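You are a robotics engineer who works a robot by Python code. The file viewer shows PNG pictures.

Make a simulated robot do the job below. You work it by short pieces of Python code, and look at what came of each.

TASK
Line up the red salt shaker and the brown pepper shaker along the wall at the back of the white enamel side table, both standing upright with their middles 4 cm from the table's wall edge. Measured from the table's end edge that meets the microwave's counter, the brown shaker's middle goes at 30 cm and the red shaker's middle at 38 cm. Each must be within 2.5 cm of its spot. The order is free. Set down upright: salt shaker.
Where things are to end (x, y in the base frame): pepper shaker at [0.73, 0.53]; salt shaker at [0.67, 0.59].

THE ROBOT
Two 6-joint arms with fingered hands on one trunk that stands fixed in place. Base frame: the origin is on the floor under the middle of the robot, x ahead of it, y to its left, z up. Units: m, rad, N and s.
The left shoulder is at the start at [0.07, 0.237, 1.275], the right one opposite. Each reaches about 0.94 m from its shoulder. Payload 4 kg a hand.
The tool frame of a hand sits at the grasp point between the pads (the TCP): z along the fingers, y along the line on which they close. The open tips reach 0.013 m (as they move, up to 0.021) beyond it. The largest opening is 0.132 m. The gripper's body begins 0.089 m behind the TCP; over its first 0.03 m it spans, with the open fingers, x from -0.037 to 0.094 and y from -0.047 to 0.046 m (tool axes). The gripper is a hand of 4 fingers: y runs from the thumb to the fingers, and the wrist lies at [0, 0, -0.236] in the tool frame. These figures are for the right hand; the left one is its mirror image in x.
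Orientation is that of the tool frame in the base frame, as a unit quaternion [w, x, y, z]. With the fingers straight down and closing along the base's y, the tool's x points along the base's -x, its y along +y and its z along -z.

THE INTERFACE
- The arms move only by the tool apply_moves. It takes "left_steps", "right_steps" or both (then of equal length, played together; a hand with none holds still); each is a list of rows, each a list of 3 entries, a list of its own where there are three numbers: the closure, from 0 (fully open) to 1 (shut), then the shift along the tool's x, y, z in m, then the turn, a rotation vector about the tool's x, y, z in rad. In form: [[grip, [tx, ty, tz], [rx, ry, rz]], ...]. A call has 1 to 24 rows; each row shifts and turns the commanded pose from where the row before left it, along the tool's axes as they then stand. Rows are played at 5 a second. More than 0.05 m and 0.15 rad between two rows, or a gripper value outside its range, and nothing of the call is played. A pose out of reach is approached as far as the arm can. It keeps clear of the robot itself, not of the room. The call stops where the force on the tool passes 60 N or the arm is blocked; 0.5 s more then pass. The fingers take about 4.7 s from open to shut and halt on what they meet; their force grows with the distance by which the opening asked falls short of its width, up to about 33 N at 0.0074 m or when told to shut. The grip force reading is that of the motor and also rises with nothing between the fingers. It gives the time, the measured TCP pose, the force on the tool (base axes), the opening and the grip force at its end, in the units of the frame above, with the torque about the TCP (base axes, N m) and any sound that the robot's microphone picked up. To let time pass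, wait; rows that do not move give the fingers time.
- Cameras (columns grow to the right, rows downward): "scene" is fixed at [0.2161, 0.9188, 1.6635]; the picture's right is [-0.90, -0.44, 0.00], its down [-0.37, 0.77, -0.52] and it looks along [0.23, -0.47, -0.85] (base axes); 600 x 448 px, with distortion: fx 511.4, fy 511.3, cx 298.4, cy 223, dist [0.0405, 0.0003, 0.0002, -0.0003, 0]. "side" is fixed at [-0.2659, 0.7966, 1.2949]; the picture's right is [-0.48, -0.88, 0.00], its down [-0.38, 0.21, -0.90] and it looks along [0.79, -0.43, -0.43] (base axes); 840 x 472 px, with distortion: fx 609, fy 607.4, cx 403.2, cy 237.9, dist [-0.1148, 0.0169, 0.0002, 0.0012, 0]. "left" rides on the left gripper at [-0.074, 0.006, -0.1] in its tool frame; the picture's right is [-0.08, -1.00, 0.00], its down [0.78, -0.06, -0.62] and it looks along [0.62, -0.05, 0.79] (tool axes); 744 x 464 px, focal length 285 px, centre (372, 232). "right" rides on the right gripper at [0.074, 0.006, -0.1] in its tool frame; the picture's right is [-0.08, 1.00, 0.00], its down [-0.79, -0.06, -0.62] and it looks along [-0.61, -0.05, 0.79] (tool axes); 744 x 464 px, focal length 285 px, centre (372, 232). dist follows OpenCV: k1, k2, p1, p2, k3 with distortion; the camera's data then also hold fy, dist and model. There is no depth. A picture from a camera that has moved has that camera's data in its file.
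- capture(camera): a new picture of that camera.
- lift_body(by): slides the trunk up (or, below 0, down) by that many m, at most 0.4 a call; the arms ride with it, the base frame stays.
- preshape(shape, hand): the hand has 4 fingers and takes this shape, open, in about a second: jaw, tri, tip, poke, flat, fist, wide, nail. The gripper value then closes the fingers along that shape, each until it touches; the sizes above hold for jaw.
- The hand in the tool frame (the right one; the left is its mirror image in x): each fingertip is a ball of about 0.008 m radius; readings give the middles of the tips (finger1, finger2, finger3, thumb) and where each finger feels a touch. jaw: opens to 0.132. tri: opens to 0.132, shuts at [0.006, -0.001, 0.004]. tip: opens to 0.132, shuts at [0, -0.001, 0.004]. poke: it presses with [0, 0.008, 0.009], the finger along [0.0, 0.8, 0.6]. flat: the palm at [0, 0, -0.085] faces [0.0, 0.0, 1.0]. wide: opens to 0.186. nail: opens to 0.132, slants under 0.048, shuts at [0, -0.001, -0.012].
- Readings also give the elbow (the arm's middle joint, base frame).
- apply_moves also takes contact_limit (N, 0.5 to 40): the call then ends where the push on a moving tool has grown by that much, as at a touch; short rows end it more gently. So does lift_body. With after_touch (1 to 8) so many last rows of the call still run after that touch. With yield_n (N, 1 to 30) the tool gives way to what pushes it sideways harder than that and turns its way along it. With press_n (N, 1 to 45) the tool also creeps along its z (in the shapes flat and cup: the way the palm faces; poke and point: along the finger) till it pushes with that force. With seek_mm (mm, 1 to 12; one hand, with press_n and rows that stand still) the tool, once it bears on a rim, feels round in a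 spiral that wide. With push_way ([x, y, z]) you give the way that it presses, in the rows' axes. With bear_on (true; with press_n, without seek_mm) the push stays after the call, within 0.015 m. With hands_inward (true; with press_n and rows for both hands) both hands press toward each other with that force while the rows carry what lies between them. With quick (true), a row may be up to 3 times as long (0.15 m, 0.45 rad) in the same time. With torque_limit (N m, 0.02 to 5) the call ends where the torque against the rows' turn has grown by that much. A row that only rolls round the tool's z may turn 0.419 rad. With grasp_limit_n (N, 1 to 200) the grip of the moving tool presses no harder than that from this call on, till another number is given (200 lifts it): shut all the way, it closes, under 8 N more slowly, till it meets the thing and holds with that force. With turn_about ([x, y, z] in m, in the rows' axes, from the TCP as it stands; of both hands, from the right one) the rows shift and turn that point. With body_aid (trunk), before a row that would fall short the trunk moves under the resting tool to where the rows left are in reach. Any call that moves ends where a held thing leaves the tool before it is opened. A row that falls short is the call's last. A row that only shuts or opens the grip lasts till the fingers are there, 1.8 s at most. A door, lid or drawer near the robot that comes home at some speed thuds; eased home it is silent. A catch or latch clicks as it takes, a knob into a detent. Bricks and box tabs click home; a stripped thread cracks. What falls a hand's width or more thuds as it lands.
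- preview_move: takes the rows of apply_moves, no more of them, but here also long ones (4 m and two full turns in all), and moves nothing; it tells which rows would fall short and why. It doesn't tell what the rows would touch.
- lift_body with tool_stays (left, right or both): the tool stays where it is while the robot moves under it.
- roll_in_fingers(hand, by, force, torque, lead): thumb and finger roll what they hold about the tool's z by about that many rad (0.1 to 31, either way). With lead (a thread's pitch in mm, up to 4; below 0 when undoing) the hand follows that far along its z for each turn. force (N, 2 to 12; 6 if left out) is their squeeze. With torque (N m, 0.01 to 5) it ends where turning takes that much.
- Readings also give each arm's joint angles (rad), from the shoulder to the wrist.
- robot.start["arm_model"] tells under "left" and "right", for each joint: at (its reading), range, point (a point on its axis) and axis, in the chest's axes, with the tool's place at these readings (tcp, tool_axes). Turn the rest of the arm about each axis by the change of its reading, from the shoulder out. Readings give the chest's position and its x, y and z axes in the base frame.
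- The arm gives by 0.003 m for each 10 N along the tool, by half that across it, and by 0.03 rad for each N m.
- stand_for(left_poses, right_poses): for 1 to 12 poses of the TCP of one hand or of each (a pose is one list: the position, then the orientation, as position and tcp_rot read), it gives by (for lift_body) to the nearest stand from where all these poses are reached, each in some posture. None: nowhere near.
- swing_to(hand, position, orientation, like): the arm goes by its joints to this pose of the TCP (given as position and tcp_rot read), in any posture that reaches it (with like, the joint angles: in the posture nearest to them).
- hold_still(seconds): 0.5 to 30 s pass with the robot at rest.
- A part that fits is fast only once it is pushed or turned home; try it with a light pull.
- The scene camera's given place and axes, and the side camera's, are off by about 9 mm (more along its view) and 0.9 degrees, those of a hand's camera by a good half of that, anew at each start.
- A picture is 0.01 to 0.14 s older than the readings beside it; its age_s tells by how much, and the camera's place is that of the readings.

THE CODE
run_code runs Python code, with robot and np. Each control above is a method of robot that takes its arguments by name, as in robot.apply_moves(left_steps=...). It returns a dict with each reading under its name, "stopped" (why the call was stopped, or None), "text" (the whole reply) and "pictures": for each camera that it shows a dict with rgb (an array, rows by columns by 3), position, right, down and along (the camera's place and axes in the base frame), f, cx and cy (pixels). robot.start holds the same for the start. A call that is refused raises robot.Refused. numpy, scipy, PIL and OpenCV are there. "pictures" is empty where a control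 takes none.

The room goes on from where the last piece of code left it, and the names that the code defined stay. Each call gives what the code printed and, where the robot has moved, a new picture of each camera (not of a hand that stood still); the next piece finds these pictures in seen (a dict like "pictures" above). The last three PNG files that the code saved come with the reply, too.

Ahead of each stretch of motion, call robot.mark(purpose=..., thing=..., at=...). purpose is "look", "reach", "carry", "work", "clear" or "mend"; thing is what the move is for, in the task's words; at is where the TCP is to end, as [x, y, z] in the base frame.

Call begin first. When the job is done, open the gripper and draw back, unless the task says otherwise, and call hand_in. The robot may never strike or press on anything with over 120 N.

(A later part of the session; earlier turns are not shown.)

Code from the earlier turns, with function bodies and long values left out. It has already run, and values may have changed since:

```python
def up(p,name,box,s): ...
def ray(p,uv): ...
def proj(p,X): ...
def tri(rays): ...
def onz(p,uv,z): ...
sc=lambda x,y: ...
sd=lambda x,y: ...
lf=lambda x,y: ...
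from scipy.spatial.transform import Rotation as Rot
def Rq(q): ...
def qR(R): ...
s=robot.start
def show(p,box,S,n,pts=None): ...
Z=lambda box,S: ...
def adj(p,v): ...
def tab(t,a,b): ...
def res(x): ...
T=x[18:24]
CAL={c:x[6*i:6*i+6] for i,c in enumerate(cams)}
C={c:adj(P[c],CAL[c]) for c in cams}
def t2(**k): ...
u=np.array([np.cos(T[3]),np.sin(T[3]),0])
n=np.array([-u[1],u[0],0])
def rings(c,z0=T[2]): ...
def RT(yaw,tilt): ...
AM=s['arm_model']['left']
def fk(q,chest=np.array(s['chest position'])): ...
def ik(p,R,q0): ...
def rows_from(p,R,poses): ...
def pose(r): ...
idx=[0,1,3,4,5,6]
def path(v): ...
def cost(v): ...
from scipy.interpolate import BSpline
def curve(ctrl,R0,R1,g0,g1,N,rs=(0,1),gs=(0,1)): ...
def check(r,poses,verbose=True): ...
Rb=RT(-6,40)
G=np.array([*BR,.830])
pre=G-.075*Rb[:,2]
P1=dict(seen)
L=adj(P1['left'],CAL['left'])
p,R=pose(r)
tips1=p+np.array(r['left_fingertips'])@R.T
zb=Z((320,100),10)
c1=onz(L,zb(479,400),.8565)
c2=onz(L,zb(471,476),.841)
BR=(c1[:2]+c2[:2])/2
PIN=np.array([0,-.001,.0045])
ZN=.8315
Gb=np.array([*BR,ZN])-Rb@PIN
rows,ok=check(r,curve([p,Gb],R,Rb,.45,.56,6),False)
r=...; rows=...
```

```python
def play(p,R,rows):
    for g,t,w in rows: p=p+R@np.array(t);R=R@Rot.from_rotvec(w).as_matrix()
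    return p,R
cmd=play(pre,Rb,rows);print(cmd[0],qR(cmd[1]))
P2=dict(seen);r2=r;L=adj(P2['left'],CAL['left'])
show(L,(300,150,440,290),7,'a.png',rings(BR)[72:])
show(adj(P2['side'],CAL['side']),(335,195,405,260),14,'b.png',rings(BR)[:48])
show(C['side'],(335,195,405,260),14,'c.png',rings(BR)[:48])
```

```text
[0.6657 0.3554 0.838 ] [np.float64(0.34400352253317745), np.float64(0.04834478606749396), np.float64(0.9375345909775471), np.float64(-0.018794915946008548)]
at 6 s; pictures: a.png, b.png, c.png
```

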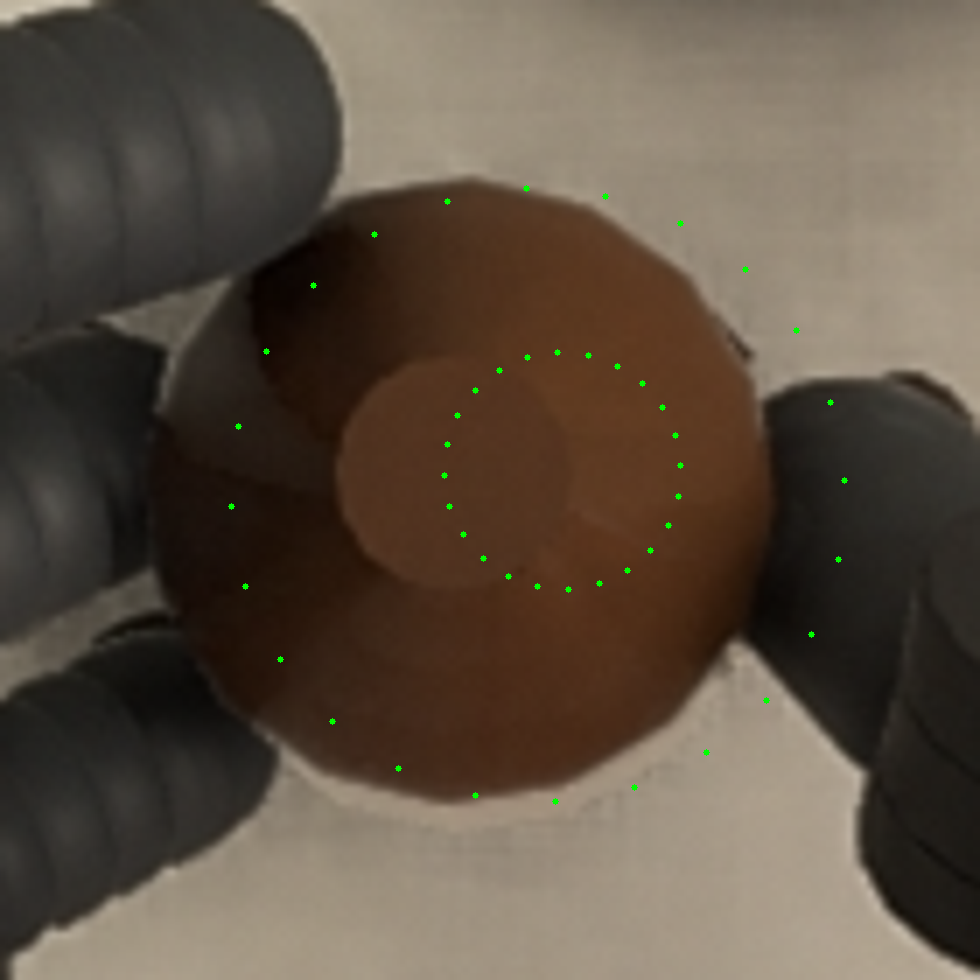

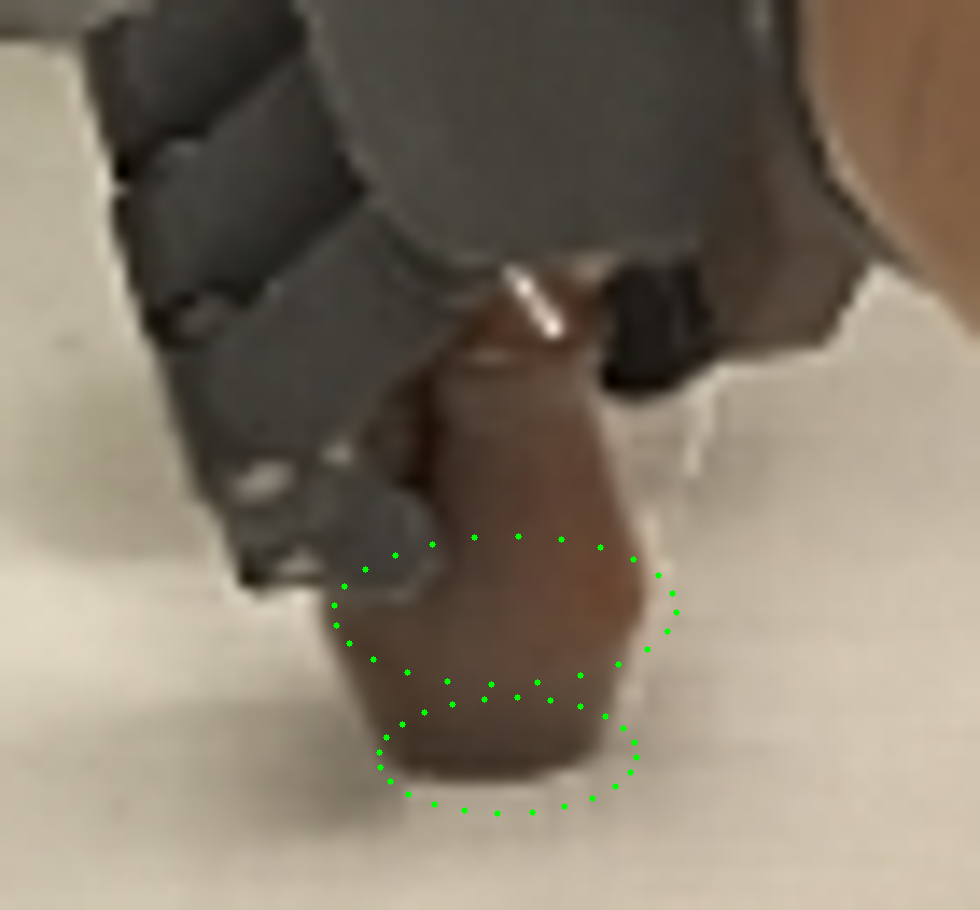

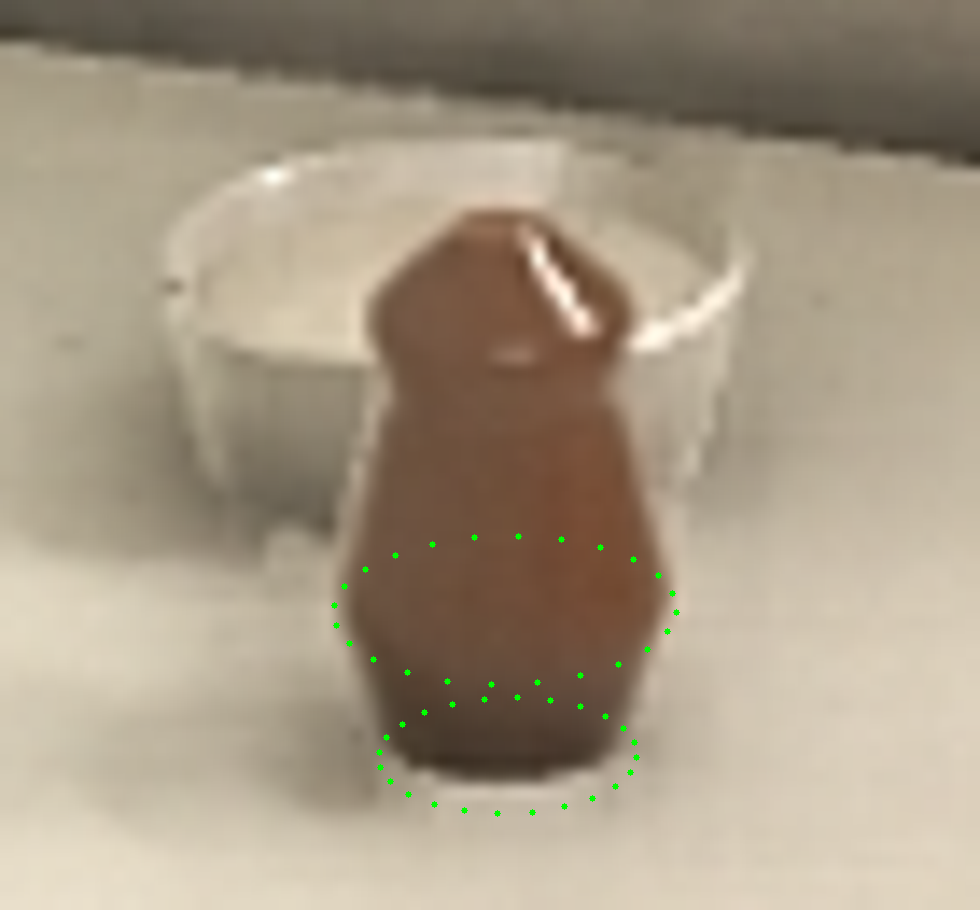

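```python
def plan(poses,verbose=False):
    q=np.array(r['left_joint angles']);rg=np.array(AM['range']);m=9
    dz=np.array(r['chest position'])-np.array(s['chest position'])
    for p,R,g in poses:
        q,c=ik(p-dz,R,q);m=min(m,np.minimum(q-rg[:,0],rg[:,1]-q)[idx].min())
        if verbose: pts=fk(q)[2];print(p.round(3),q.round(2),'el',pts[3].round(2),'wr',pts[5].round(2))
    rows=rows_from(*cmd,poses)
    t=robot.preview_move(left_steps=rows)['text'].split('\n')[0];print('margin',round(m,3),t)
    return rows,(m>.02 and t.startswith('every row'))
def brief(r): print('\n'.join(l for l in r['text'].split('\n') if not l.startswith(('right','chest axes','trunk'))))
Rz=lambda d:Rot.from_euler('z',d,degrees=True).as_matrix()
pg,Rg=pose(r2);off=Rg.T@(np.array([.6665,.3545,.8315])-pg);print(off)
Rp=Rz(22.5)@cmd[1]
SB=tab(T,.30,.043);Gp=np.array([SB[0],SB[1],.8315])-Rp@off;Gp[2]=cmd[0][2];print(SB,Gp)
k=np.array([0,0,1.])
poses=curve([cmd[0],cmd[0]+.06*k,Gp+.06*k+.012*n,Gp+.012*k+.002*n],cmd[1],Rp,.795,.795,14,rs=(.15,.92))
rows,ok=plan(poses,True)
if ok:
    robot.mark(purpose='carry',thing='brown pepper shaker',at=Gp.tolist())
    r=robot.apply_moves(left_steps=rows);cmd=play(*cmd,rows);brief(r)
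```

```text
[0.0017 0.0002 0.0057]
[0.7212 0.5265 0.7783] [0.7189 0.5257 0.838 ]
[0.666 0.356 0.845] [ 0.23  0.37  0.    1.63 -2.7   1.16 -1.66] el [0.18 0.37 0.96] wr [0.51 0.37 1.03]
[0.666 0.358 0.857] [ 0.24  0.39 -0.    1.65 -2.69  1.18 -1.65] el [0.18 0.37 0.96] wr [0.51 0.37 1.04]
[0.668 0.364 0.87 ] [ 0.26  0.41  0.    1.66 -2.67  1.21 -1.64] el [0.18 0.38 0.96] wr [0.52 0.38 1.05]
[0.671 0.376 0.883] [ 0.27  0.43  0.    1.67 -2.68  1.23 -1.59] el [0.19 0.39 0.97] wr [0.52 0.39 1.06]
[0.676 0.393 0.892] [ 0.3   0.46  0.    1.65 -2.68  1.23 -1.55] el [0.19 0.4  0.98] wr [0.52 0.4  1.07]
[0.682 0.413 0.897] [ 0.32  0.48 -0.    1.62 -2.68  1.23 -1.52] el [0.2  0.4  0.98] wr [0.53 0.41 1.08]
[0.688 0.435 0.898] [ 0.34  0.5  -0.    1.58 -2.69  1.21 -1.49] el [0.2  0.41 0.99] wr [0.54 0.42 1.08]
[0.694 0.456 0.897] [ 0.36  0.52  0.    1.53 -2.7   1.2  -1.47] el [0.21 0.41 0.99] wr [0.54 0.44 1.08]
[0.7   0.476 0.894] [ 0.38  0.53 -0.    1.47 -2.71  1.17 -1.45] el [0.22 0.42 1.  ] wr [0.55 0.45 1.07]
[0.705 0.495 0.888] [ 0.41  0.53  0.    1.41 -2.73  1.14 -1.43] el [0.22 0.42 1.  ] wr [0.56 0.46 1.07]
[0.71  0.509 0.879] [ 0.43  0.53 -0.    1.35 -2.75  1.11 -1.42] el [0.23 0.42 1.01] wr [0.56 0.47 1.06]
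[0.714 0.518 0.868] [ 0.44  0.52  0.    1.3  -2.78  1.08 -1.4 ] el [0.23 0.41 1.01] wr [0.57 0.48 1.05]
[0.716 0.523 0.857] [ 0.45  0.51  0.    1.25 -2.77  1.04 -1.42] el [0.23 0.41 1.01] wr [0.57 0.48 1.04]
[0.718 0.524 0.85 ] [ 0.45  0.51  0.    1.23 -2.78  1.02 -1.43] el [0.24 0.41 1.01] wr [0.57 0.48 1.03]
margin 0.087 every row is in reach
time: 9.4
left_position: [0.7163, 0.5236, 0.8496]
left_tcp_rot: [0.34, -0.136, 0.929, 0.049]
left_wrist_force: [0.3, 0.2, -0.8]
left_wrist_torque: [0.03, -0.03, -0.01]
left_finger_gap: 0.0286
left_grasp_force: 3.8
left_shape: jaw
left_fingertips: [[-0.0232, 0.0199, 0.0051], [0.0, 0.0239, 0.0068], [0.0229, 0.0212, 0.0051], [-0.0004, -0.0249, 0.0037]]
left_touch: [-, [-0.0011, 0.0178, 0.0051], -, [0.0, -0.0154, 0.0035]]
left_joint angles: [0.452, 0.508, 0.0, 1.23, -2.773, 1.025, -1.428]
left_elbow: [0.2384, 0.4121, 1.0037]
left joints allow a turn about the tool's z of: [1.571, -4.363]
chest position: [0.0012, 0.0003, 1.274]
at 9 s; pictures: scene, left, side
```

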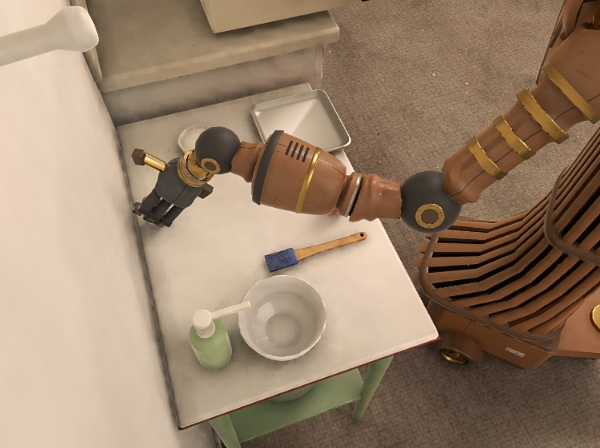

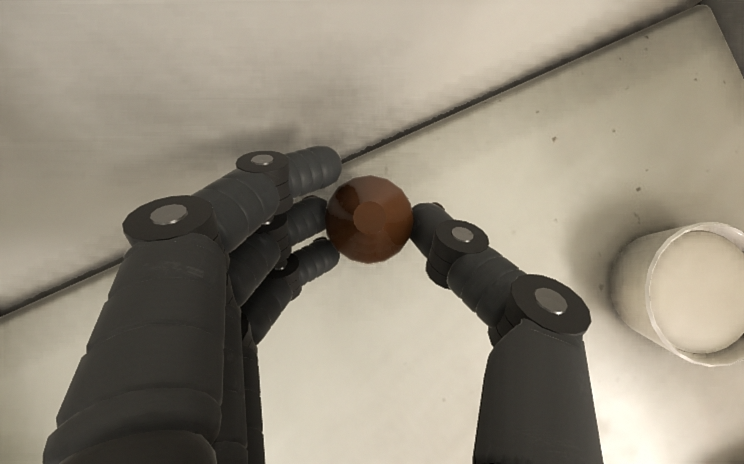

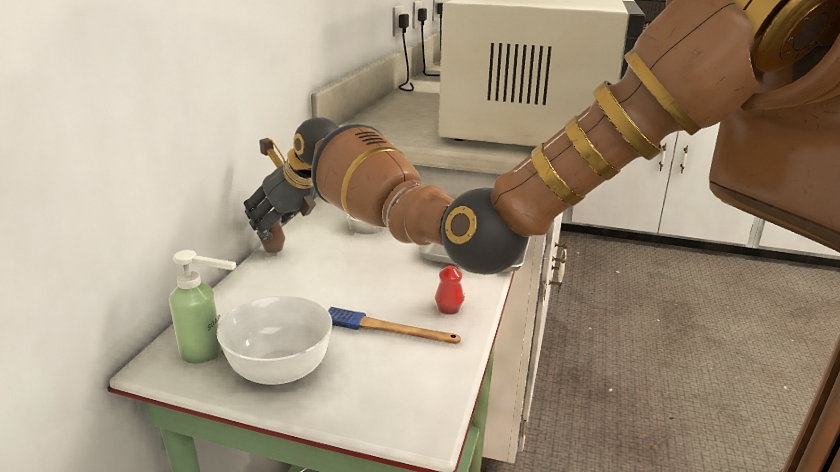

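```python
P3=dict(seen);L=adj(P3['left'],CAL['left'])
ab=lambda e:(round(float((e-T[:3])@u),4),round(float((e-T[:3])@n),4))
for uv in[(706,4),(530,79),(350,162),(5,320),(743,80)]: print(uv,ab(onz(L,uv,T[2])))
p,R=pose(r);c=p+R@off;print(c,ab(c),ab(onz(L,(369,218),.841+.0126)))
print([ab(t) for t in p+np.array(r['left_fingertips'])@R.T])
show(adj(P3['side'],CAL['side']),(235,190,305,265),12,'b.png',rings(c,T[2]+.0126)[:48])
show(L,(220,100,460,290),5,'a.png')
```

```text
(706, 4) (0.0048, 0.0024)
(530, 79) (0.1517, 0.0003)
(350, 162) (0.2912, 0.0021)
(5, 320) (0.5272, 0.0047)
(743, 80) (0.0038, 0.0643)
[0.7185 0.5244 0.8441] (0.3004, 0.0464) (0.301, 0.0455)
[(0.3089, 0.0206), (0.3203, 0.0333), (0.3268, 0.0509), (0.2782, 0.058)]
at 9 s; pictures: b.png, a.png
```

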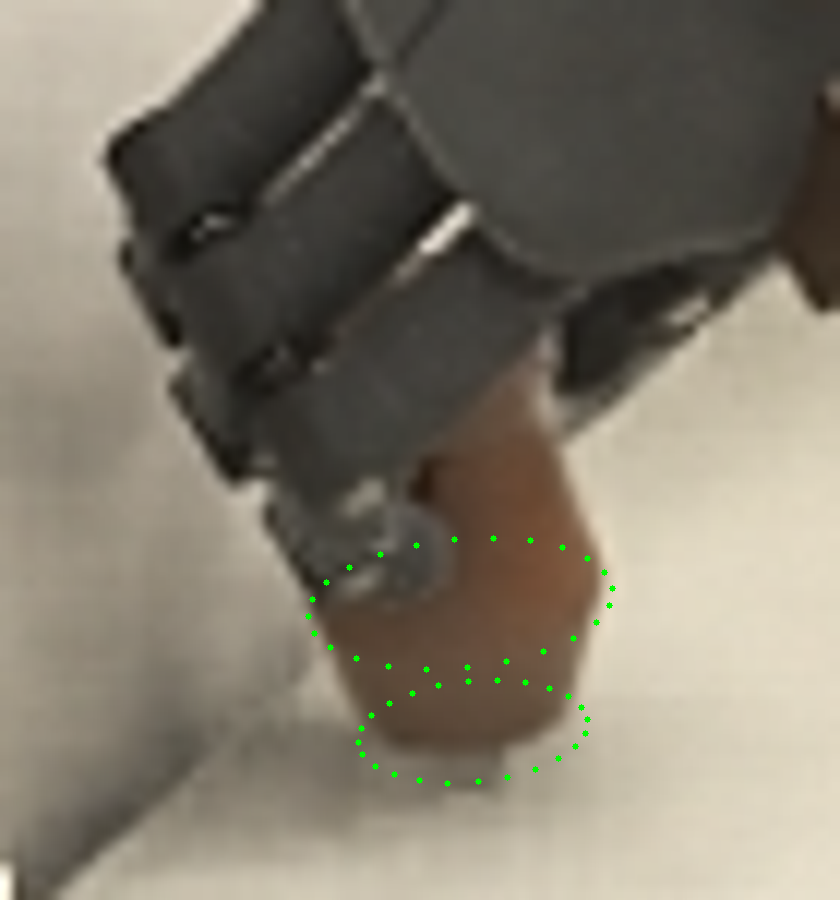

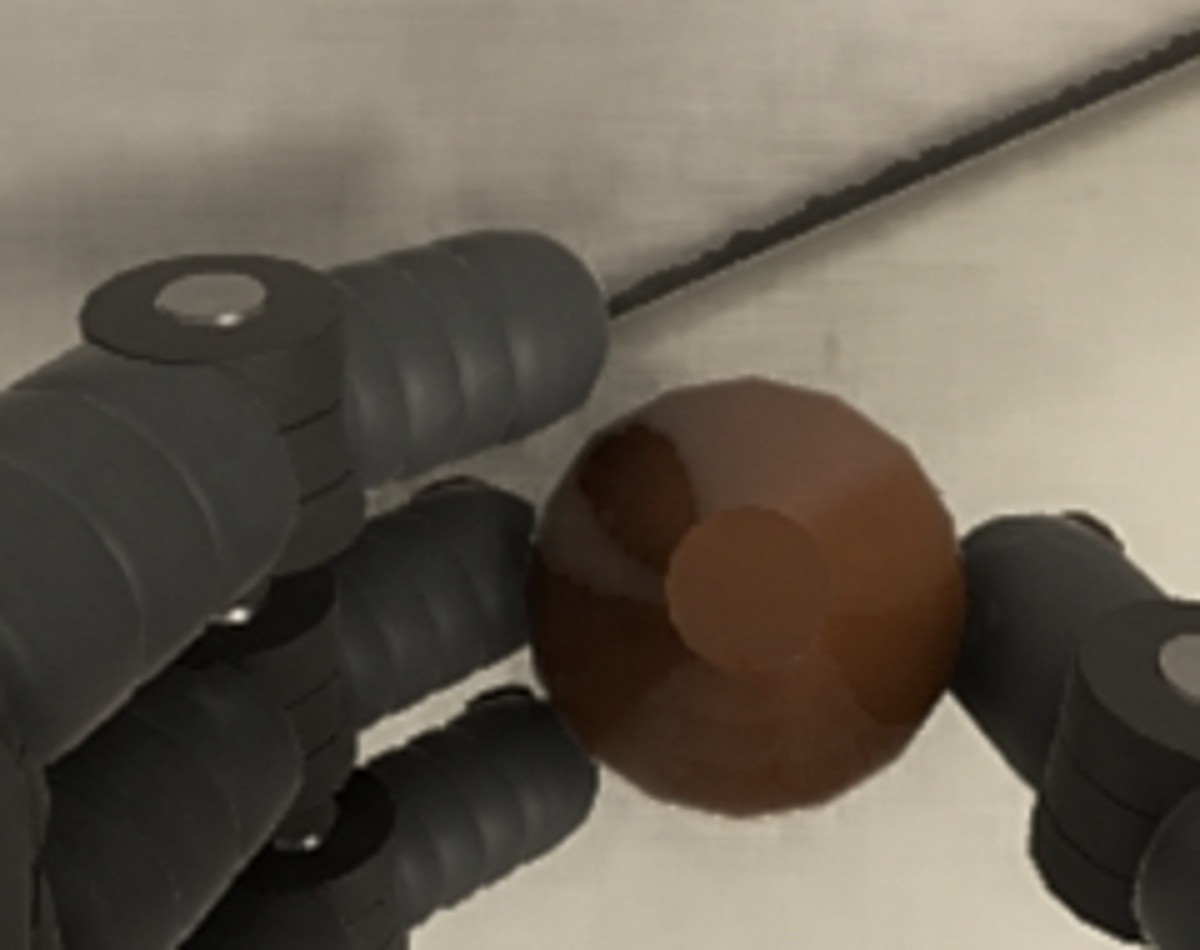

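```python
rows=rows_from(*cmd,curve([cmd[0],Gp-.0012*k],cmd[1],Rp,.795,.795,4))
r=robot.apply_moves(left_steps=rows,contact_limit=4);brief(r)
cmd=play(*cmd,rows) if not r['stopped'] else pose(r)
```

```text
time: 10.7
left_position: [0.7191, 0.5259, 0.8378]
left_tcp_rot: [0.34, -0.136, 0.929, 0.049]
left_wrist_force: [0.9, -1.1, 1.8]
left_wrist_torque: [0.01, 0.01, 0.0]
left_finger_gap: 0.0273
left_grasp_force: 1.5
left_shape: jaw
left_fingertips: [[-0.0232, 0.0199, 0.0051], [0.0, 0.0239, 0.0068], [0.0229, 0.0212, 0.0051], [0.0, -0.0233, 0.0049]]
left_touch: [-, [-0.0011, 0.017, 0.0047], -, [0.0003, -0.0165, 0.0026]]
left_joint angles: [0.457, 0.497, 0.0, 1.189, -2.777, 0.99, -1.442]
left_elbow: [0.2372, 0.4082, 1.0075]
left joints allow a turn about the tool's z of: [1.571, -4.363]
chest position: [0.0009, -0.0, 1.274]
at 11 s; pictures: scene, left, side
```

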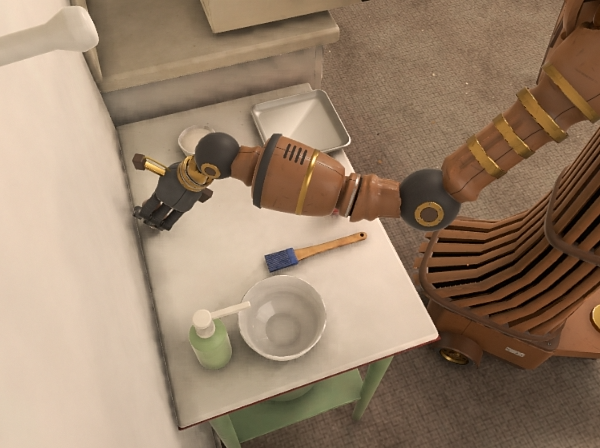

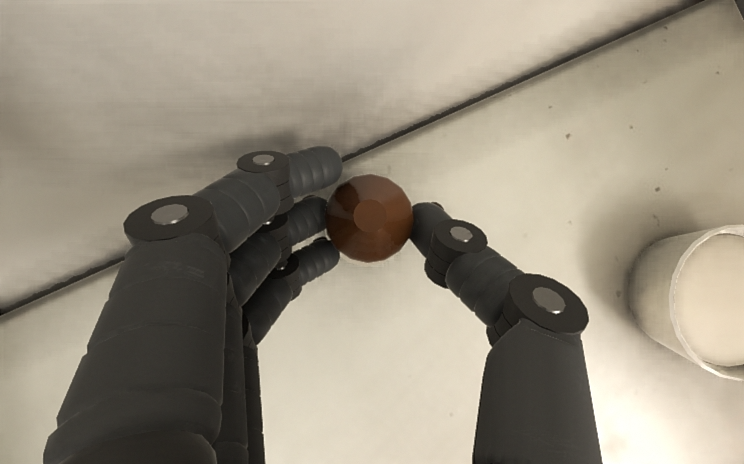

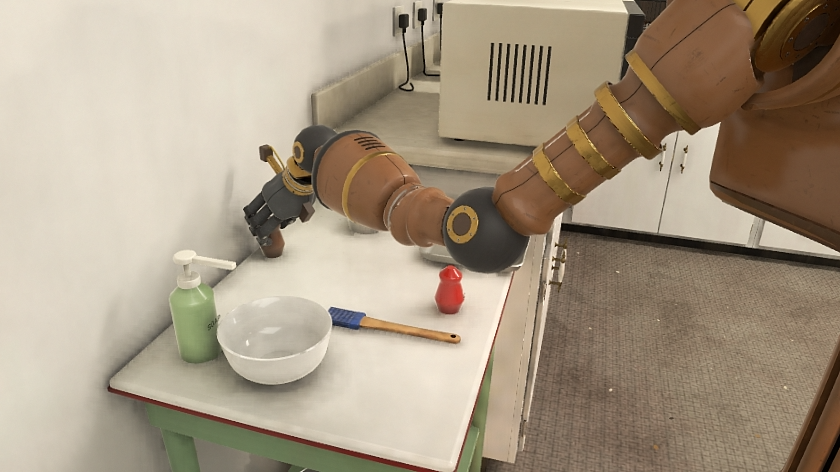

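```python
RED=np.array([.4158,.3357])
qn=np.array([-.5,.9,0,2.3,-2.7,1.0,-1.1])
for tl in(36,38,40):
  for yw in(-5,-10,-15,-20):
    Rr=RT(yw,tl);Gr=np.array([*RED,.833])-Rr@PIN
    print(tl,yw,[ik(Gr+d,Rr,qn)[0][[1,3,4,5]].round(2) for d in([0,0,0],[0,0,.065])],fk(ik(Gr+[0,0,.065],Rr,qn)[0])[2][3].round(2))
Rr=RT(-12,38);Gr=np.array([*RED,.833])-Rr@PIN;preR=Gr+[0,0,.06]
back=cmd[0]-.085*cmd[1][:,2]
poses=[(cmd[0],cmd[1],.65)]+curve([cmd[0],cmd[0]-.125*cmd[1][:,2],preR+[.035,.012,.045],preR],cmd[1],Rr,.65,.45,16,rs=(.15,.9),gs=(.2,.7))
rows,ok=plan(poses,True)
```

```text
36 -5 [array([ 0.84,  2.31, -2.76,  1.  ]), array([ 1.37,  2.45, -2.76,  0.93])] [0.05 0.59 1.2 ]
36 -10 [array([ 0.93,  2.3 , -2.69,  0.92]), array([ 1.57,  2.43, -2.81,  0.79])] [0.09 0.6  1.25]
36 -15 [array([ 1.01,  2.28, -2.61,  0.84]), array([ 1.57,  2.41, -2.76,  0.73])] [0.09 0.6  1.25]
36 -20 [array([ 1.09,  2.25, -2.53,  0.76]), array([ 1.57,  2.38, -2.69,  0.67])] [0.09 0.6  1.25]
38 -5 [array([ 0.85,  2.31, -2.8 ,  0.95]), array([ 1.45,  2.46, -2.87,  0.88])] [0.07 0.59 1.22]
38 -10 [array([ 0.94,  2.3 , -2.73,  0.86]), array([ 1.57,  2.43, -2.9 ,  0.78])] [0.09 0.6  1.25]
38 -15 [array([ 1.03,  2.28, -2.66,  0.77]), array([ 1.57,  2.41, -2.85,  0.71])] [0.09 0.6  1.25]
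38 -20 [array([ 1.11,  2.25, -2.58,  0.69]), array([ 1.57,  2.38, -2.78,  0.64])] [0.09 0.6  1.25]
40 -5 [array([ 0.85,  2.31, -2.84,  0.89]), array([ 1.57,  2.46, -3.02,  0.84])] [0.09 0.6  1.25]
40 -10 [array([ 0.95,  2.29, -2.78,  0.81]), array([ 1.57,  2.44, -3.  ,  0.77])] [0.09 0.6  1.25]
40 -15 [array([ 1.04,  2.27, -2.71,  0.72]), array([ 1.57,  2.41, -2.95,  0.7 ])] [0.09 0.6  1.25]
40 -20 [array([ 1.13,  2.25, -2.63,  0.63]), array([ 1.57,  2.37, -2.89,  0.62])] [0.09 0.6  1.25]
[0.719 0.526 0.837] [ 0.46  0.5  -0.    1.19 -2.78  0.99 -1.44] el [0.24 0.41 1.01] wr [0.57 0.48 1.02]
[0.712 0.524 0.845] [ 0.43  0.51 -0.    1.24 -2.77  1.02 -1.42] el [0.23 0.41 1.  ] wr [0.57 0.48 1.03]
[0.701 0.52  0.857] [ 0.4   0.53 -0.    1.33 -2.76  1.06 -1.39] el [0.22 0.42 1.  ] wr [0.56 0.48 1.04]
[0.687 0.514 0.872] [ 0.35  0.56 -0.    1.43 -2.75  1.11 -1.34] el [0.2  0.43 1.  ] wr [0.54 0.47 1.05]
[0.669 0.506 0.887] [ 0.29  0.61  0.    1.54 -2.71  1.16 -1.31] el [0.19 0.44 1.  ] wr [0.52 0.47 1.07]
[0.647 0.495 0.903] [ 0.23  0.67 -0.    1.65 -2.64  1.19 -1.29] el [0.16 0.46 1.01] wr [0.5  0.46 1.08]
[0.623 0.481 0.917] [ 0.15  0.75 -0.    1.77 -2.57  1.2  -1.25] el [0.14 0.48 1.02] wr [0.47 0.46 1.1 ]
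[0.597 0.464 0.927] [ 0.06  0.84 -0.    1.89 -2.5   1.19 -1.2 ] el [0.12 0.5  1.04] wr [0.45 0.45 1.11]
[0.57  0.445 0.934] [-0.04  0.95 -0.    1.99 -2.44  1.15 -1.14] el [0.09 0.53 1.06] wr [0.42 0.44 1.12]
[0.543 0.425 0.937] [-0.15  1.06  0.    2.09 -2.41  1.08 -1.05] el [0.08 0.55 1.1 ] wr [0.39 0.42 1.12]
[0.517 0.404 0.937] [-0.27  1.2   0.    2.18 -2.4   0.98 -0.94] el [0.07 0.57 1.14] wr [0.37 0.41 1.12]
[0.492 0.386 0.935] [-0.44  1.44 -0.    2.26 -2.47  0.8  -0.7 ] el [0.08 0.59 1.22] wr [0.35 0.4  1.12]
[0.469 0.369 0.931] [-0.55  1.57  0.    2.32 -2.59  0.73 -0.52] el [0.1  0.6  1.26] wr [0.33 0.39 1.11]
[0.449 0.356 0.923] [-0.61  1.57  0.    2.36 -2.66  0.74 -0.49] el [0.1  0.6  1.26] wr [0.31 0.38 1.11]
[0.432 0.346 0.914] [-0.67  1.57  0.    2.39 -2.76  0.74 -0.43] el [0.1  0.6  1.25] wr [0.3  0.37 1.1 ]
[0.42  0.34  0.904] [-0.72  1.57  0.    2.41 -2.85  0.74 -0.36] el [0.09 0.6  1.25] wr [0.28 0.36 1.09]
[0.413 0.337 0.897] [-0.76  1.57 -0.    2.41 -2.9   0.74 -0.32] el [0.09 0.6  1.25] wr [0.27 0.36 1.08]
margin -0.042 left hand would fall short: row 13, 14, 15 (row 13: the arm can't take that pose from this posture; short by 0.023 m and 0.035 rad; the last pose is in reach with the trunk moved by 0.05 m; with body_aid the robot looks for a place from which the rows are in reach)
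at 11 s; pictures: scene, side
```

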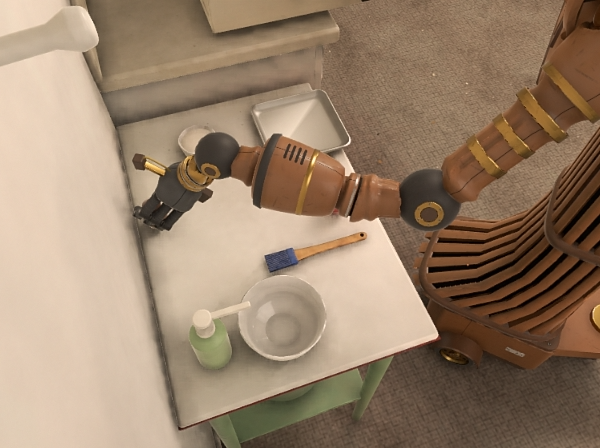

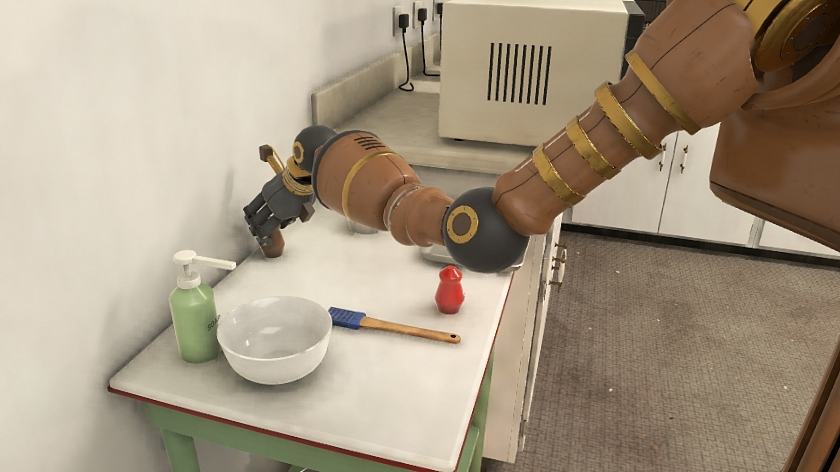

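```python
Rr=RT(-7,36);Gr=np.array([*RED,.833])-Rr@PIN;preR=Gr+[.006,0,.055];Rpre=RT(-3,28)
poses=[(cmd[0],cmd[1],.65)]+curve([cmd[0],cmd[0]-.125*cmd[1][:,2],preR+[.045,.008,.035],preR],cmd[1],Rpre,.65,.45,16,rs=(.15,.9),gs=(.2,.7))
rows,ok=plan(poses,True)
if ok:
    robot.mark(purpose='clear',thing='brown pepper shaker',at=cmd[0].tolist())
    r=robot.apply_moves(left_steps=rows[:1]);print(r['stopped'],r['left_finger_gap'],r['left_wrist_force'],r.get('left_touch'))
    if not r['stopped'] and r['left_finger_gap']>.043:
        robot.mark(purpose='reach',thing='red salt shaker',at=Gr.tolist())
        r=robot.apply_moves(left_steps=rows[1:]);cmd=play(*cmd,rows);brief(r)
```

```text
[0.719 0.526 0.837] [ 0.46  0.5  -0.    1.19 -2.78  0.99 -1.44] el [0.24 0.41 1.01] wr [0.57 0.48 1.02]
[0.712 0.524 0.845] [ 0.43  0.51  0.    1.24 -2.77  1.02 -1.42] el [0.23 0.41 1.  ] wr [0.57 0.48 1.02]
[0.702 0.52  0.856] [ 0.4   0.53 -0.    1.32 -2.76  1.06 -1.39] el [0.22 0.42 1.  ] wr [0.56 0.48 1.04]
[0.688 0.514 0.871] [ 0.35  0.56  0.    1.42 -2.75  1.11 -1.34] el [0.2  0.43 1.  ] wr [0.54 0.47 1.05]
[0.67  0.506 0.886] [ 0.3   0.6   0.    1.53 -2.72  1.17 -1.31] el [0.19 0.44 1.  ] wr [0.52 0.47 1.07]
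[0.649 0.495 0.901] [ 0.25  0.65 -0.    1.64 -2.67  1.23 -1.29] el [0.17 0.45 1.01] wr [0.51 0.46 1.09]
[0.625 0.48  0.914] [ 0.2   0.71  0.    1.75 -2.61  1.28 -1.25] el [0.15 0.47 1.01] wr [0.49 0.45 1.1 ]
[0.6   0.463 0.924] [ 0.14  0.76  0.    1.86 -2.56  1.32 -1.21] el [0.14 0.48 1.02] wr [0.46 0.44 1.11]
[0.575 0.443 0.929] [ 0.07  0.81 -0.    1.96 -2.52  1.35 -1.16] el [0.12 0.5  1.03] wr [0.44 0.42 1.12]
[0.55  0.421 0.929] [ 0.01  0.85  0.    2.05 -2.49  1.37 -1.13] el [0.1  0.51 1.04] wr [0.42 0.41 1.13]
[0.525 0.4   0.928] [-0.05  0.87  0.    2.13 -2.47  1.39 -1.09] el [0.09 0.51 1.04] wr [0.4  0.39 1.13]
[0.501 0.381 0.924] [-0.11  0.9   0.    2.21 -2.46  1.39 -1.06] el [0.08 0.52 1.05] wr [0.38 0.38 1.13]
[0.479 0.365 0.92 ] [-0.17  0.92 -0.    2.27 -2.46  1.39 -1.04] el [0.07 0.52 1.06] wr [0.36 0.37 1.13]
[0.458 0.352 0.913] [-0.23  0.94  0.    2.32 -2.46  1.38 -1.02] el [0.05 0.53 1.06] wr [0.35 0.36 1.12]
[0.441 0.344 0.905] [-0.29  0.95 -0.    2.36 -2.48  1.35 -0.99] el [0.04 0.53 1.07] wr [0.33 0.35 1.11]
[0.428 0.339 0.898] [-0.34  0.96  0.    2.38 -2.52  1.32 -0.96] el [0.03 0.53 1.07] wr [0.32 0.35 1.11]
[0.419 0.337 0.892] [-0.38  0.97  0.    2.4  -2.54  1.3  -0.94] el [0.02 0.53 1.08] wr [0.31 0.34 1.1 ]
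margin 0.084 every row is in reach
None 0.0469 [-0.2, 0.3, 0.5] None
time: 15.6
left_position: [0.42, 0.3359, 0.8891]
left_tcp_rot: [0.241, 0.026, 0.97, -0.006]
left_wrist_force: [-0.4, 0.0, 1.1]
left_wrist_torque: [0.01, -0.02, 0.0]
left_finger_gap: 0.0708
left_grasp_force: 0.1
left_shape: jaw
left_fingertips: [[-0.023, 0.0439, 0.0047], [-0.0004, 0.0432, 0.006], [0.0233, 0.0437, 0.0057], [-0.0006, -0.0459, 0.0022]]
left_joint angles: [-0.382, 0.958, 0.0, 2.393, -2.545, 1.307, -0.956]
left_elbow: [0.0218, 0.5288, 1.0732]
left joints allow a turn about the tool's z of: [1.92, -3.84]
chest position: [0.0008, 0.0002, 1.274]
at 16 s; pictures: scene, left, side
```

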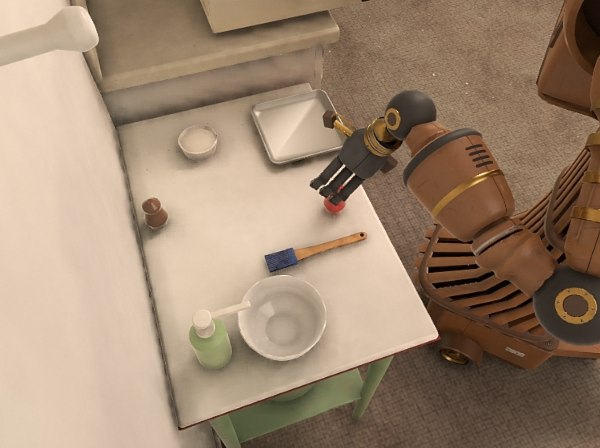

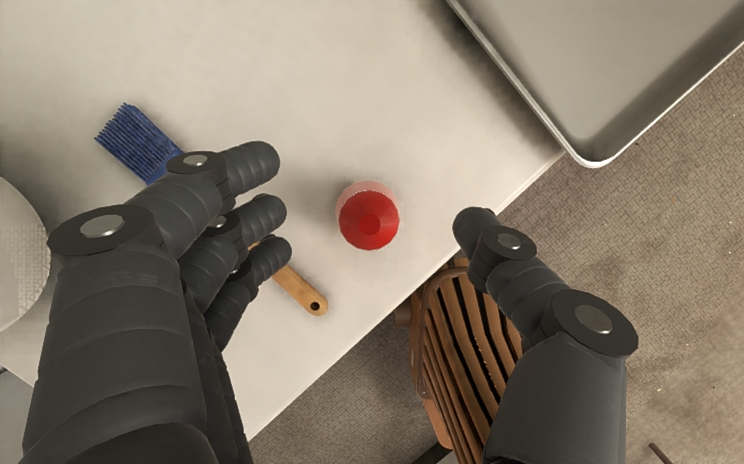

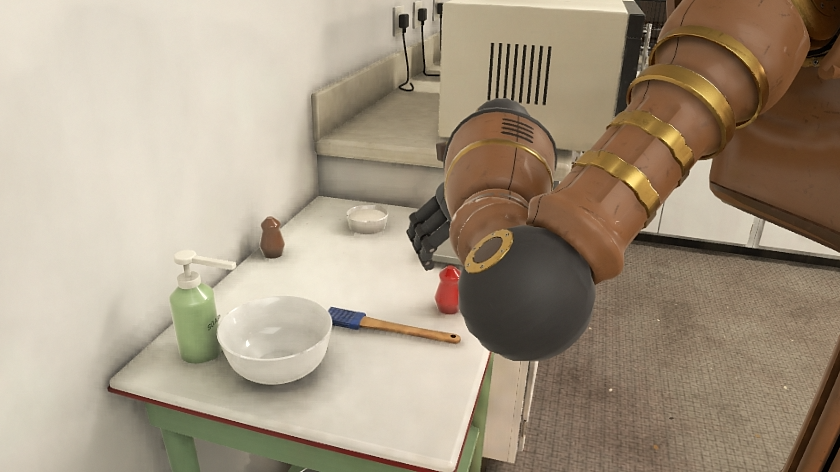

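```python
P4=dict(seen);L=adj(P4['left'],CAL['left'])
im=L['rgb'].astype(int);m=(im[...,0]>90)&(im[...,1]<.45*im[...,0]);m[:170]=0;m[260:]=0;m[:,:330]=0;m[:,405:]=0
ys,xs=np.nonzero(m);cc=onz(L,(xs.mean(),ys.mean()),.841);print(xs.mean(),ys.mean(),np.sqrt(m.sum()/np.pi),cc)
assert np.linalg.norm(cc[:2]-RED)<.005
RED=cc[:2];Gr=np.array([*RED,.8335])-Rr@PIN
rows,ok=plan(curve([cmd[0],Gr],cmd[1],Rr,.45,.56,6)+[(Gr,Rr,.82)],True)
if ok:
    robot.mark(purpose='reach',thing='red salt shaker',at=Gr.tolist())
    r=robot.apply_moves(left_steps=rows,grasp_limit_n=10);cmd=play(*cmd,rows);brief(r)
```

```text
368.561751497006 220.02956586826346 29.163744887841286 [0.414 0.336 0.841]
[0.419 0.337 0.886] [-0.41  0.97  0.    2.39 -2.56  1.26 -0.95] el [0.02 0.53 1.08] wr [0.31 0.34 1.09]
[0.417 0.337 0.876] [-0.45  0.96 -0.    2.38 -2.6   1.2  -0.96] el [0.01 0.53 1.08] wr [0.3  0.35 1.08]
[0.415 0.337 0.864] [-0.49  0.95 -0.    2.36 -2.64  1.13 -0.98] el [-0.    0.53  1.08] wr [0.29 0.35 1.06]
[0.414 0.337 0.852] [-0.53  0.93  0.    2.34 -2.69  1.05 -1.  ] el [-0.01  0.52  1.07] wr [0.28 0.35 1.05]
[0.412 0.337 0.843] [-0.56  0.9   0.    2.32 -2.72  1.   -1.02] el [-0.02  0.52  1.07] wr [0.28 0.35 1.04]
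[0.411 0.337 0.837] [-0.58  0.89 -0.    2.31 -2.73  0.96 -1.04] el [-0.03  0.52  1.07] wr [0.27 0.35 1.03]
[0.411 0.337 0.837] [-0.58  0.89 -0.    2.31 -2.73  0.96 -1.04] el [-0.03  0.52  1.07] wr [0.27 0.35 1.03]
margin 0.122 every row is in reach
time: 18.9
left_position: [0.4108, 0.3382, 0.8379]
left_tcp_rot: [0.306, 0.057, 0.95, -0.02]
left_wrist_force: [0.5, 0.1, -0.3]
left_wrist_torque: [0.03, 0.0, 0.02]
left_finger_gap: 0.0284
left_grasp_force: 10.2
left_shape: jaw
left_fingertips: [[-0.0223, 0.0181, 0.0039], [0.0, 0.0252, 0.0053], [0.0217, 0.0183, 0.0043], [0.0003, -0.0225, 0.0031]]
left_touch: [-, [-0.001, 0.0184, 0.0053], [0.0174, 0.0179, 0.0132], [-0.0006, -0.0135, 0.0026]]
left_joint angles: [-0.581, 0.897, 0.0, 2.314, -2.735, 0.963, -1.026]
left_elbow: [-0.0245, 0.5182, 1.0696]
left joints allow a turn about the tool's z of: [1.92, -4.014]
chest position: [0.0008, 0.0002, 1.274]
at 19 s; pictures: scene, left, side
```

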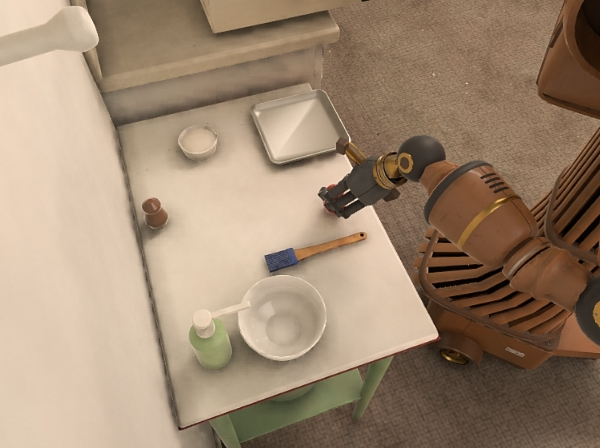

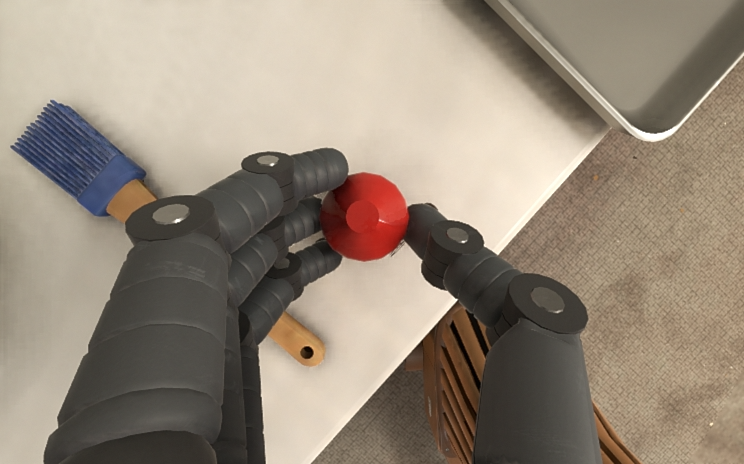

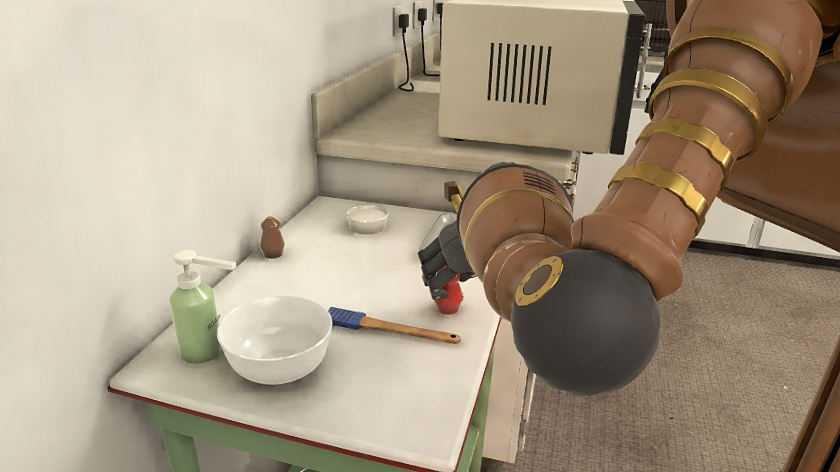

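```python
r5=r;pg,Rg=pose(r);L=adj(seen['left'],CAL['left']);cc=onz(L,(364.5,216),.841);cc[2]=.8325
offR=Rg.T@(cc-pg);print(offR)
Rp2=Rz(33.5)@cmd[1];SR=tab(T,.381,.042);Gp2=np.array([SR[0],SR[1],.83])-Rp2@offR;Gp2[2]=cmd[0][2];print(SR,Gp2)
poses=curve([cmd[0],cmd[0]+.055*k+[.008,.003,0],Gp2+.062*k+.014*n,Gp2+.012*k+.002*n],cmd[1],Rp2,.82,.82,18,rs=(.15,.95))
rows,ok=plan(poses,True)
def segd(X,a,b): t=np.clip((X-a)@(b-a)/((b-a)@(b-a)),0,1);return np.linalg.norm(X-a-t*(b-a))
q=np.array(r['left_joint angles']);dm=9
for p,R,g in poses:
    q,_=ik(p,R,q);pts=fk(q)[2];X=np.array([.427,.656,.935]);dm=min(dm,segd(X,pts[3],pts[5]),segd(X,pts[5],p))
print('nozzle',dm)
if ok and dm>.13:
    robot.mark(purpose='carry',thing='red salt shaker',at=Gp2.tolist())
    r=robot.apply_moves(left_steps=rows);cmd=play(*cmd,rows);brief(r)
```

```text
[0.001  0.0032 0.0059]
[0.6646 0.5845 0.7783] [0.6636 0.5805 0.8371]
[0.413 0.339 0.846] [-0.58  0.94  0.    2.33 -2.72  0.96 -1.  ] el [-0.02  0.53  1.08] wr [0.28 0.36 1.04]
[0.419 0.343 0.857] [-0.57  1.02 -0.    2.33 -2.7   0.95 -0.93] el [-0.01  0.54  1.1 ] wr [0.28 0.36 1.05]
[0.429 0.352 0.868] [-0.56  1.11  0.    2.33 -2.66  0.92 -0.87] el [0.01 0.56 1.12] wr [0.29 0.37 1.06]
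[0.442 0.364 0.877] [-0.54  1.2   0.    2.3  -2.61  0.89 -0.82] el [0.03 0.57 1.15] wr [0.3  0.38 1.07]
[0.458 0.379 0.884] [-0.49  1.2  -0.    2.27 -2.57  0.91 -0.82] el [0.04 0.57 1.15] wr [0.32 0.39 1.08]
[0.476 0.397 0.889] [-0.42  1.17  0.    2.22 -2.53  0.95 -0.86] el [0.04 0.57 1.13] wr [0.34 0.4  1.08]
[0.496 0.415 0.892] [-0.33  1.11 -0.    2.16 -2.5   1.01 -0.91] el [0.05 0.56 1.11] wr [0.36 0.41 1.08]
[0.516 0.435 0.895] [-0.25  1.05 -0.    2.09 -2.49  1.06 -0.96] el [0.06 0.55 1.09] wr [0.38 0.42 1.09]
[0.536 0.455 0.896] [-0.16  0.98  0.    2.01 -2.49  1.12 -1.01] el [0.07 0.53 1.07] wr [0.4  0.44 1.09]
[0.557 0.475 0.896] [-0.07  0.92 -0.    1.93 -2.51  1.16 -1.06] el [0.09 0.52 1.05] wr [0.42 0.45 1.09]
[0.577 0.495 0.895] [ 0.02  0.86  0.    1.84 -2.54  1.2  -1.09] el [0.11 0.51 1.04] wr [0.44 0.46 1.09]
[0.596 0.514 0.893] [ 0.1   0.81 -0.    1.75 -2.57  1.22 -1.13] el [0.13 0.5  1.03] wr [0.46 0.47 1.08]
[0.614 0.532 0.89 ] [ 0.17  0.76 -0.    1.66 -2.62  1.22 -1.15] el [0.15 0.48 1.02] wr [0.48 0.49 1.08]
[0.63  0.548 0.884] [ 0.24  0.72  0.    1.57 -2.66  1.22 -1.17] el [0.16 0.47 1.02] wr [0.5  0.5  1.08]
[0.644 0.561 0.877] [ 0.29  0.69  0.    1.48 -2.7   1.2  -1.19] el [0.18 0.46 1.02] wr [0.52 0.5  1.07]
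[0.654 0.571 0.868] [ 0.34  0.66 -0.    1.4  -2.73  1.18 -1.2 ] el [0.19 0.46 1.02] wr [0.53 0.51 1.06]
[0.66  0.577 0.857] [ 0.36  0.64 -0.    1.34 -2.75  1.15 -1.22] el [0.2  0.45 1.02] wr [0.54 0.51 1.05]
[0.662 0.579 0.849] [ 0.36  0.63  0.    1.31 -2.75  1.12 -1.23] el [0.2  0.45 1.01] wr [0.54 0.52 1.04]
margin 0.111 every row is in reach
nozzle 0.1868800451268274
time: 23.1
left_position: [0.6615, 0.58, 0.848]
left_tcp_rot: [0.299, -0.217, 0.926, 0.071]
left_wrist_force: [-0.1, 0.8, -0.8]
left_wrist_torque: [-0.01, 0.0, -0.01]
left_finger_gap: 0.0269
left_grasp_force: 10.7
left_shape: jaw
left_fingertips: [[-0.0232, 0.0163, 0.0036], [0.0003, 0.0247, 0.0056], [0.0233, 0.0185, 0.005], [0.0003, -0.0225, 0.0031]]
left_touch: [[-0.0173, 0.0134, 0.0059], [-0.0006, 0.0189, 0.005], [0.0179, 0.0175, 0.0128], [-0.0004, -0.0144, 0.0035]]
left_joint angles: [0.367, 0.628, 0.0, 1.306, -2.752, 1.124, -1.234]
left_elbow: [0.2018, 0.4491, 1.0153]
left joints allow a turn about the tool's z of: [1.745, -4.189]
chest position: [0.0011, 0.0003, 1.274]
at 23 s; pictures: scene, left, side
```

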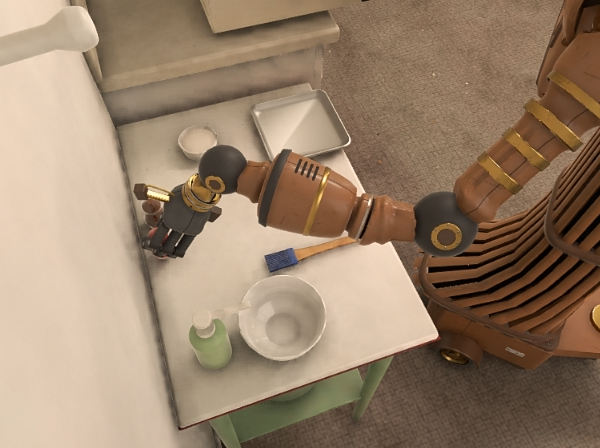

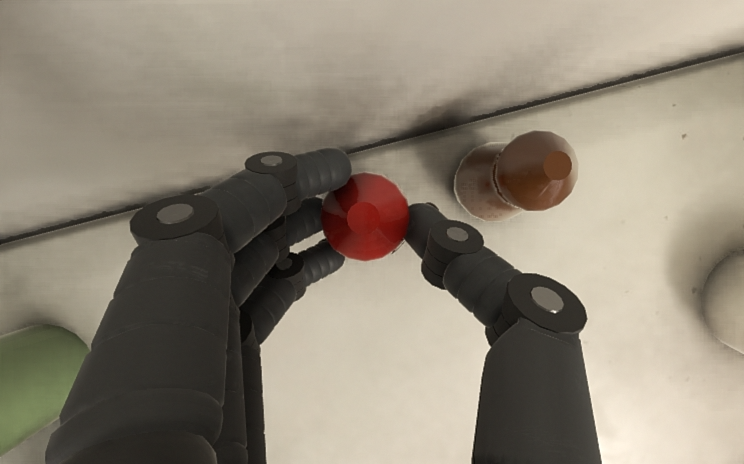

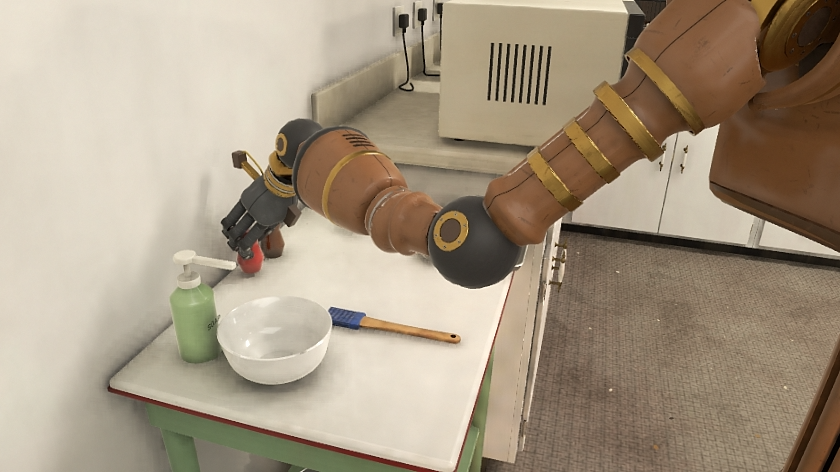

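```python
L=adj(seen['left'],CAL['left']);e=onz(L,(557,164.5),.8565);print('pepper',e,ab(e),'salt',ab(onz(L,(365.5,216),.851)))
rows=rows_from(*cmd,curve([cmd[0],Gp2-.0005*k],cmd[1],Rp2,.82,.82,4))
r=robot.apply_moves(left_steps=rows,contact_limit=4);brief(r);print(r['stopped'])
cmd=play(*cmd,rows) if not r['stopped'] else pose(r)
```

```text
pepper [0.7203 0.5286 0.8565] (0.3021, 0.0421) salt (0.3814, 0.0423)
time: 24.8
left_position: [0.6644, 0.5803, 0.8382]
left_tcp_rot: [0.299, -0.217, 0.926, 0.071]
left_wrist_force: [0.2, -1.4, 1.6]
left_wrist_torque: [-0.04, 0.04, 0.0]
left_finger_gap: 0.0264
left_grasp_force: 10.2
left_shape: jaw
left_fingertips: [[-0.023, 0.0158, 0.0041], [0.0005, 0.0247, 0.0055], [0.0227, 0.0182, 0.005], [0.0003, -0.0225, 0.0031]]
left_touch: [[-0.0172, 0.014, 0.006], [-0.0012, 0.0191, 0.0045], [0.0174, 0.0172, 0.0129], [-0.0017, -0.0149, 0.0029]]
left_joint angles: [0.374, 0.613, 0.0, 1.274, -2.763, 1.1, -1.244]
left_elbow: [0.2078, 0.4432, 1.0142]
left joints allow a turn about the tool's z of: [1.745, -4.189]
chest position: [0.0009, -0.0, 1.2739]
stopped in row 4 (left hand): the force on the tool changed by as much as was asked; the commanded pose now lies on the row's line, as far along as the tool got
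stopped in row 4 (left hand): the force on the tool changed by as much as was asked; the commanded pose now lies on the row's line, as far along as the tool got
at 25 s; pictures: scene, left, side
```

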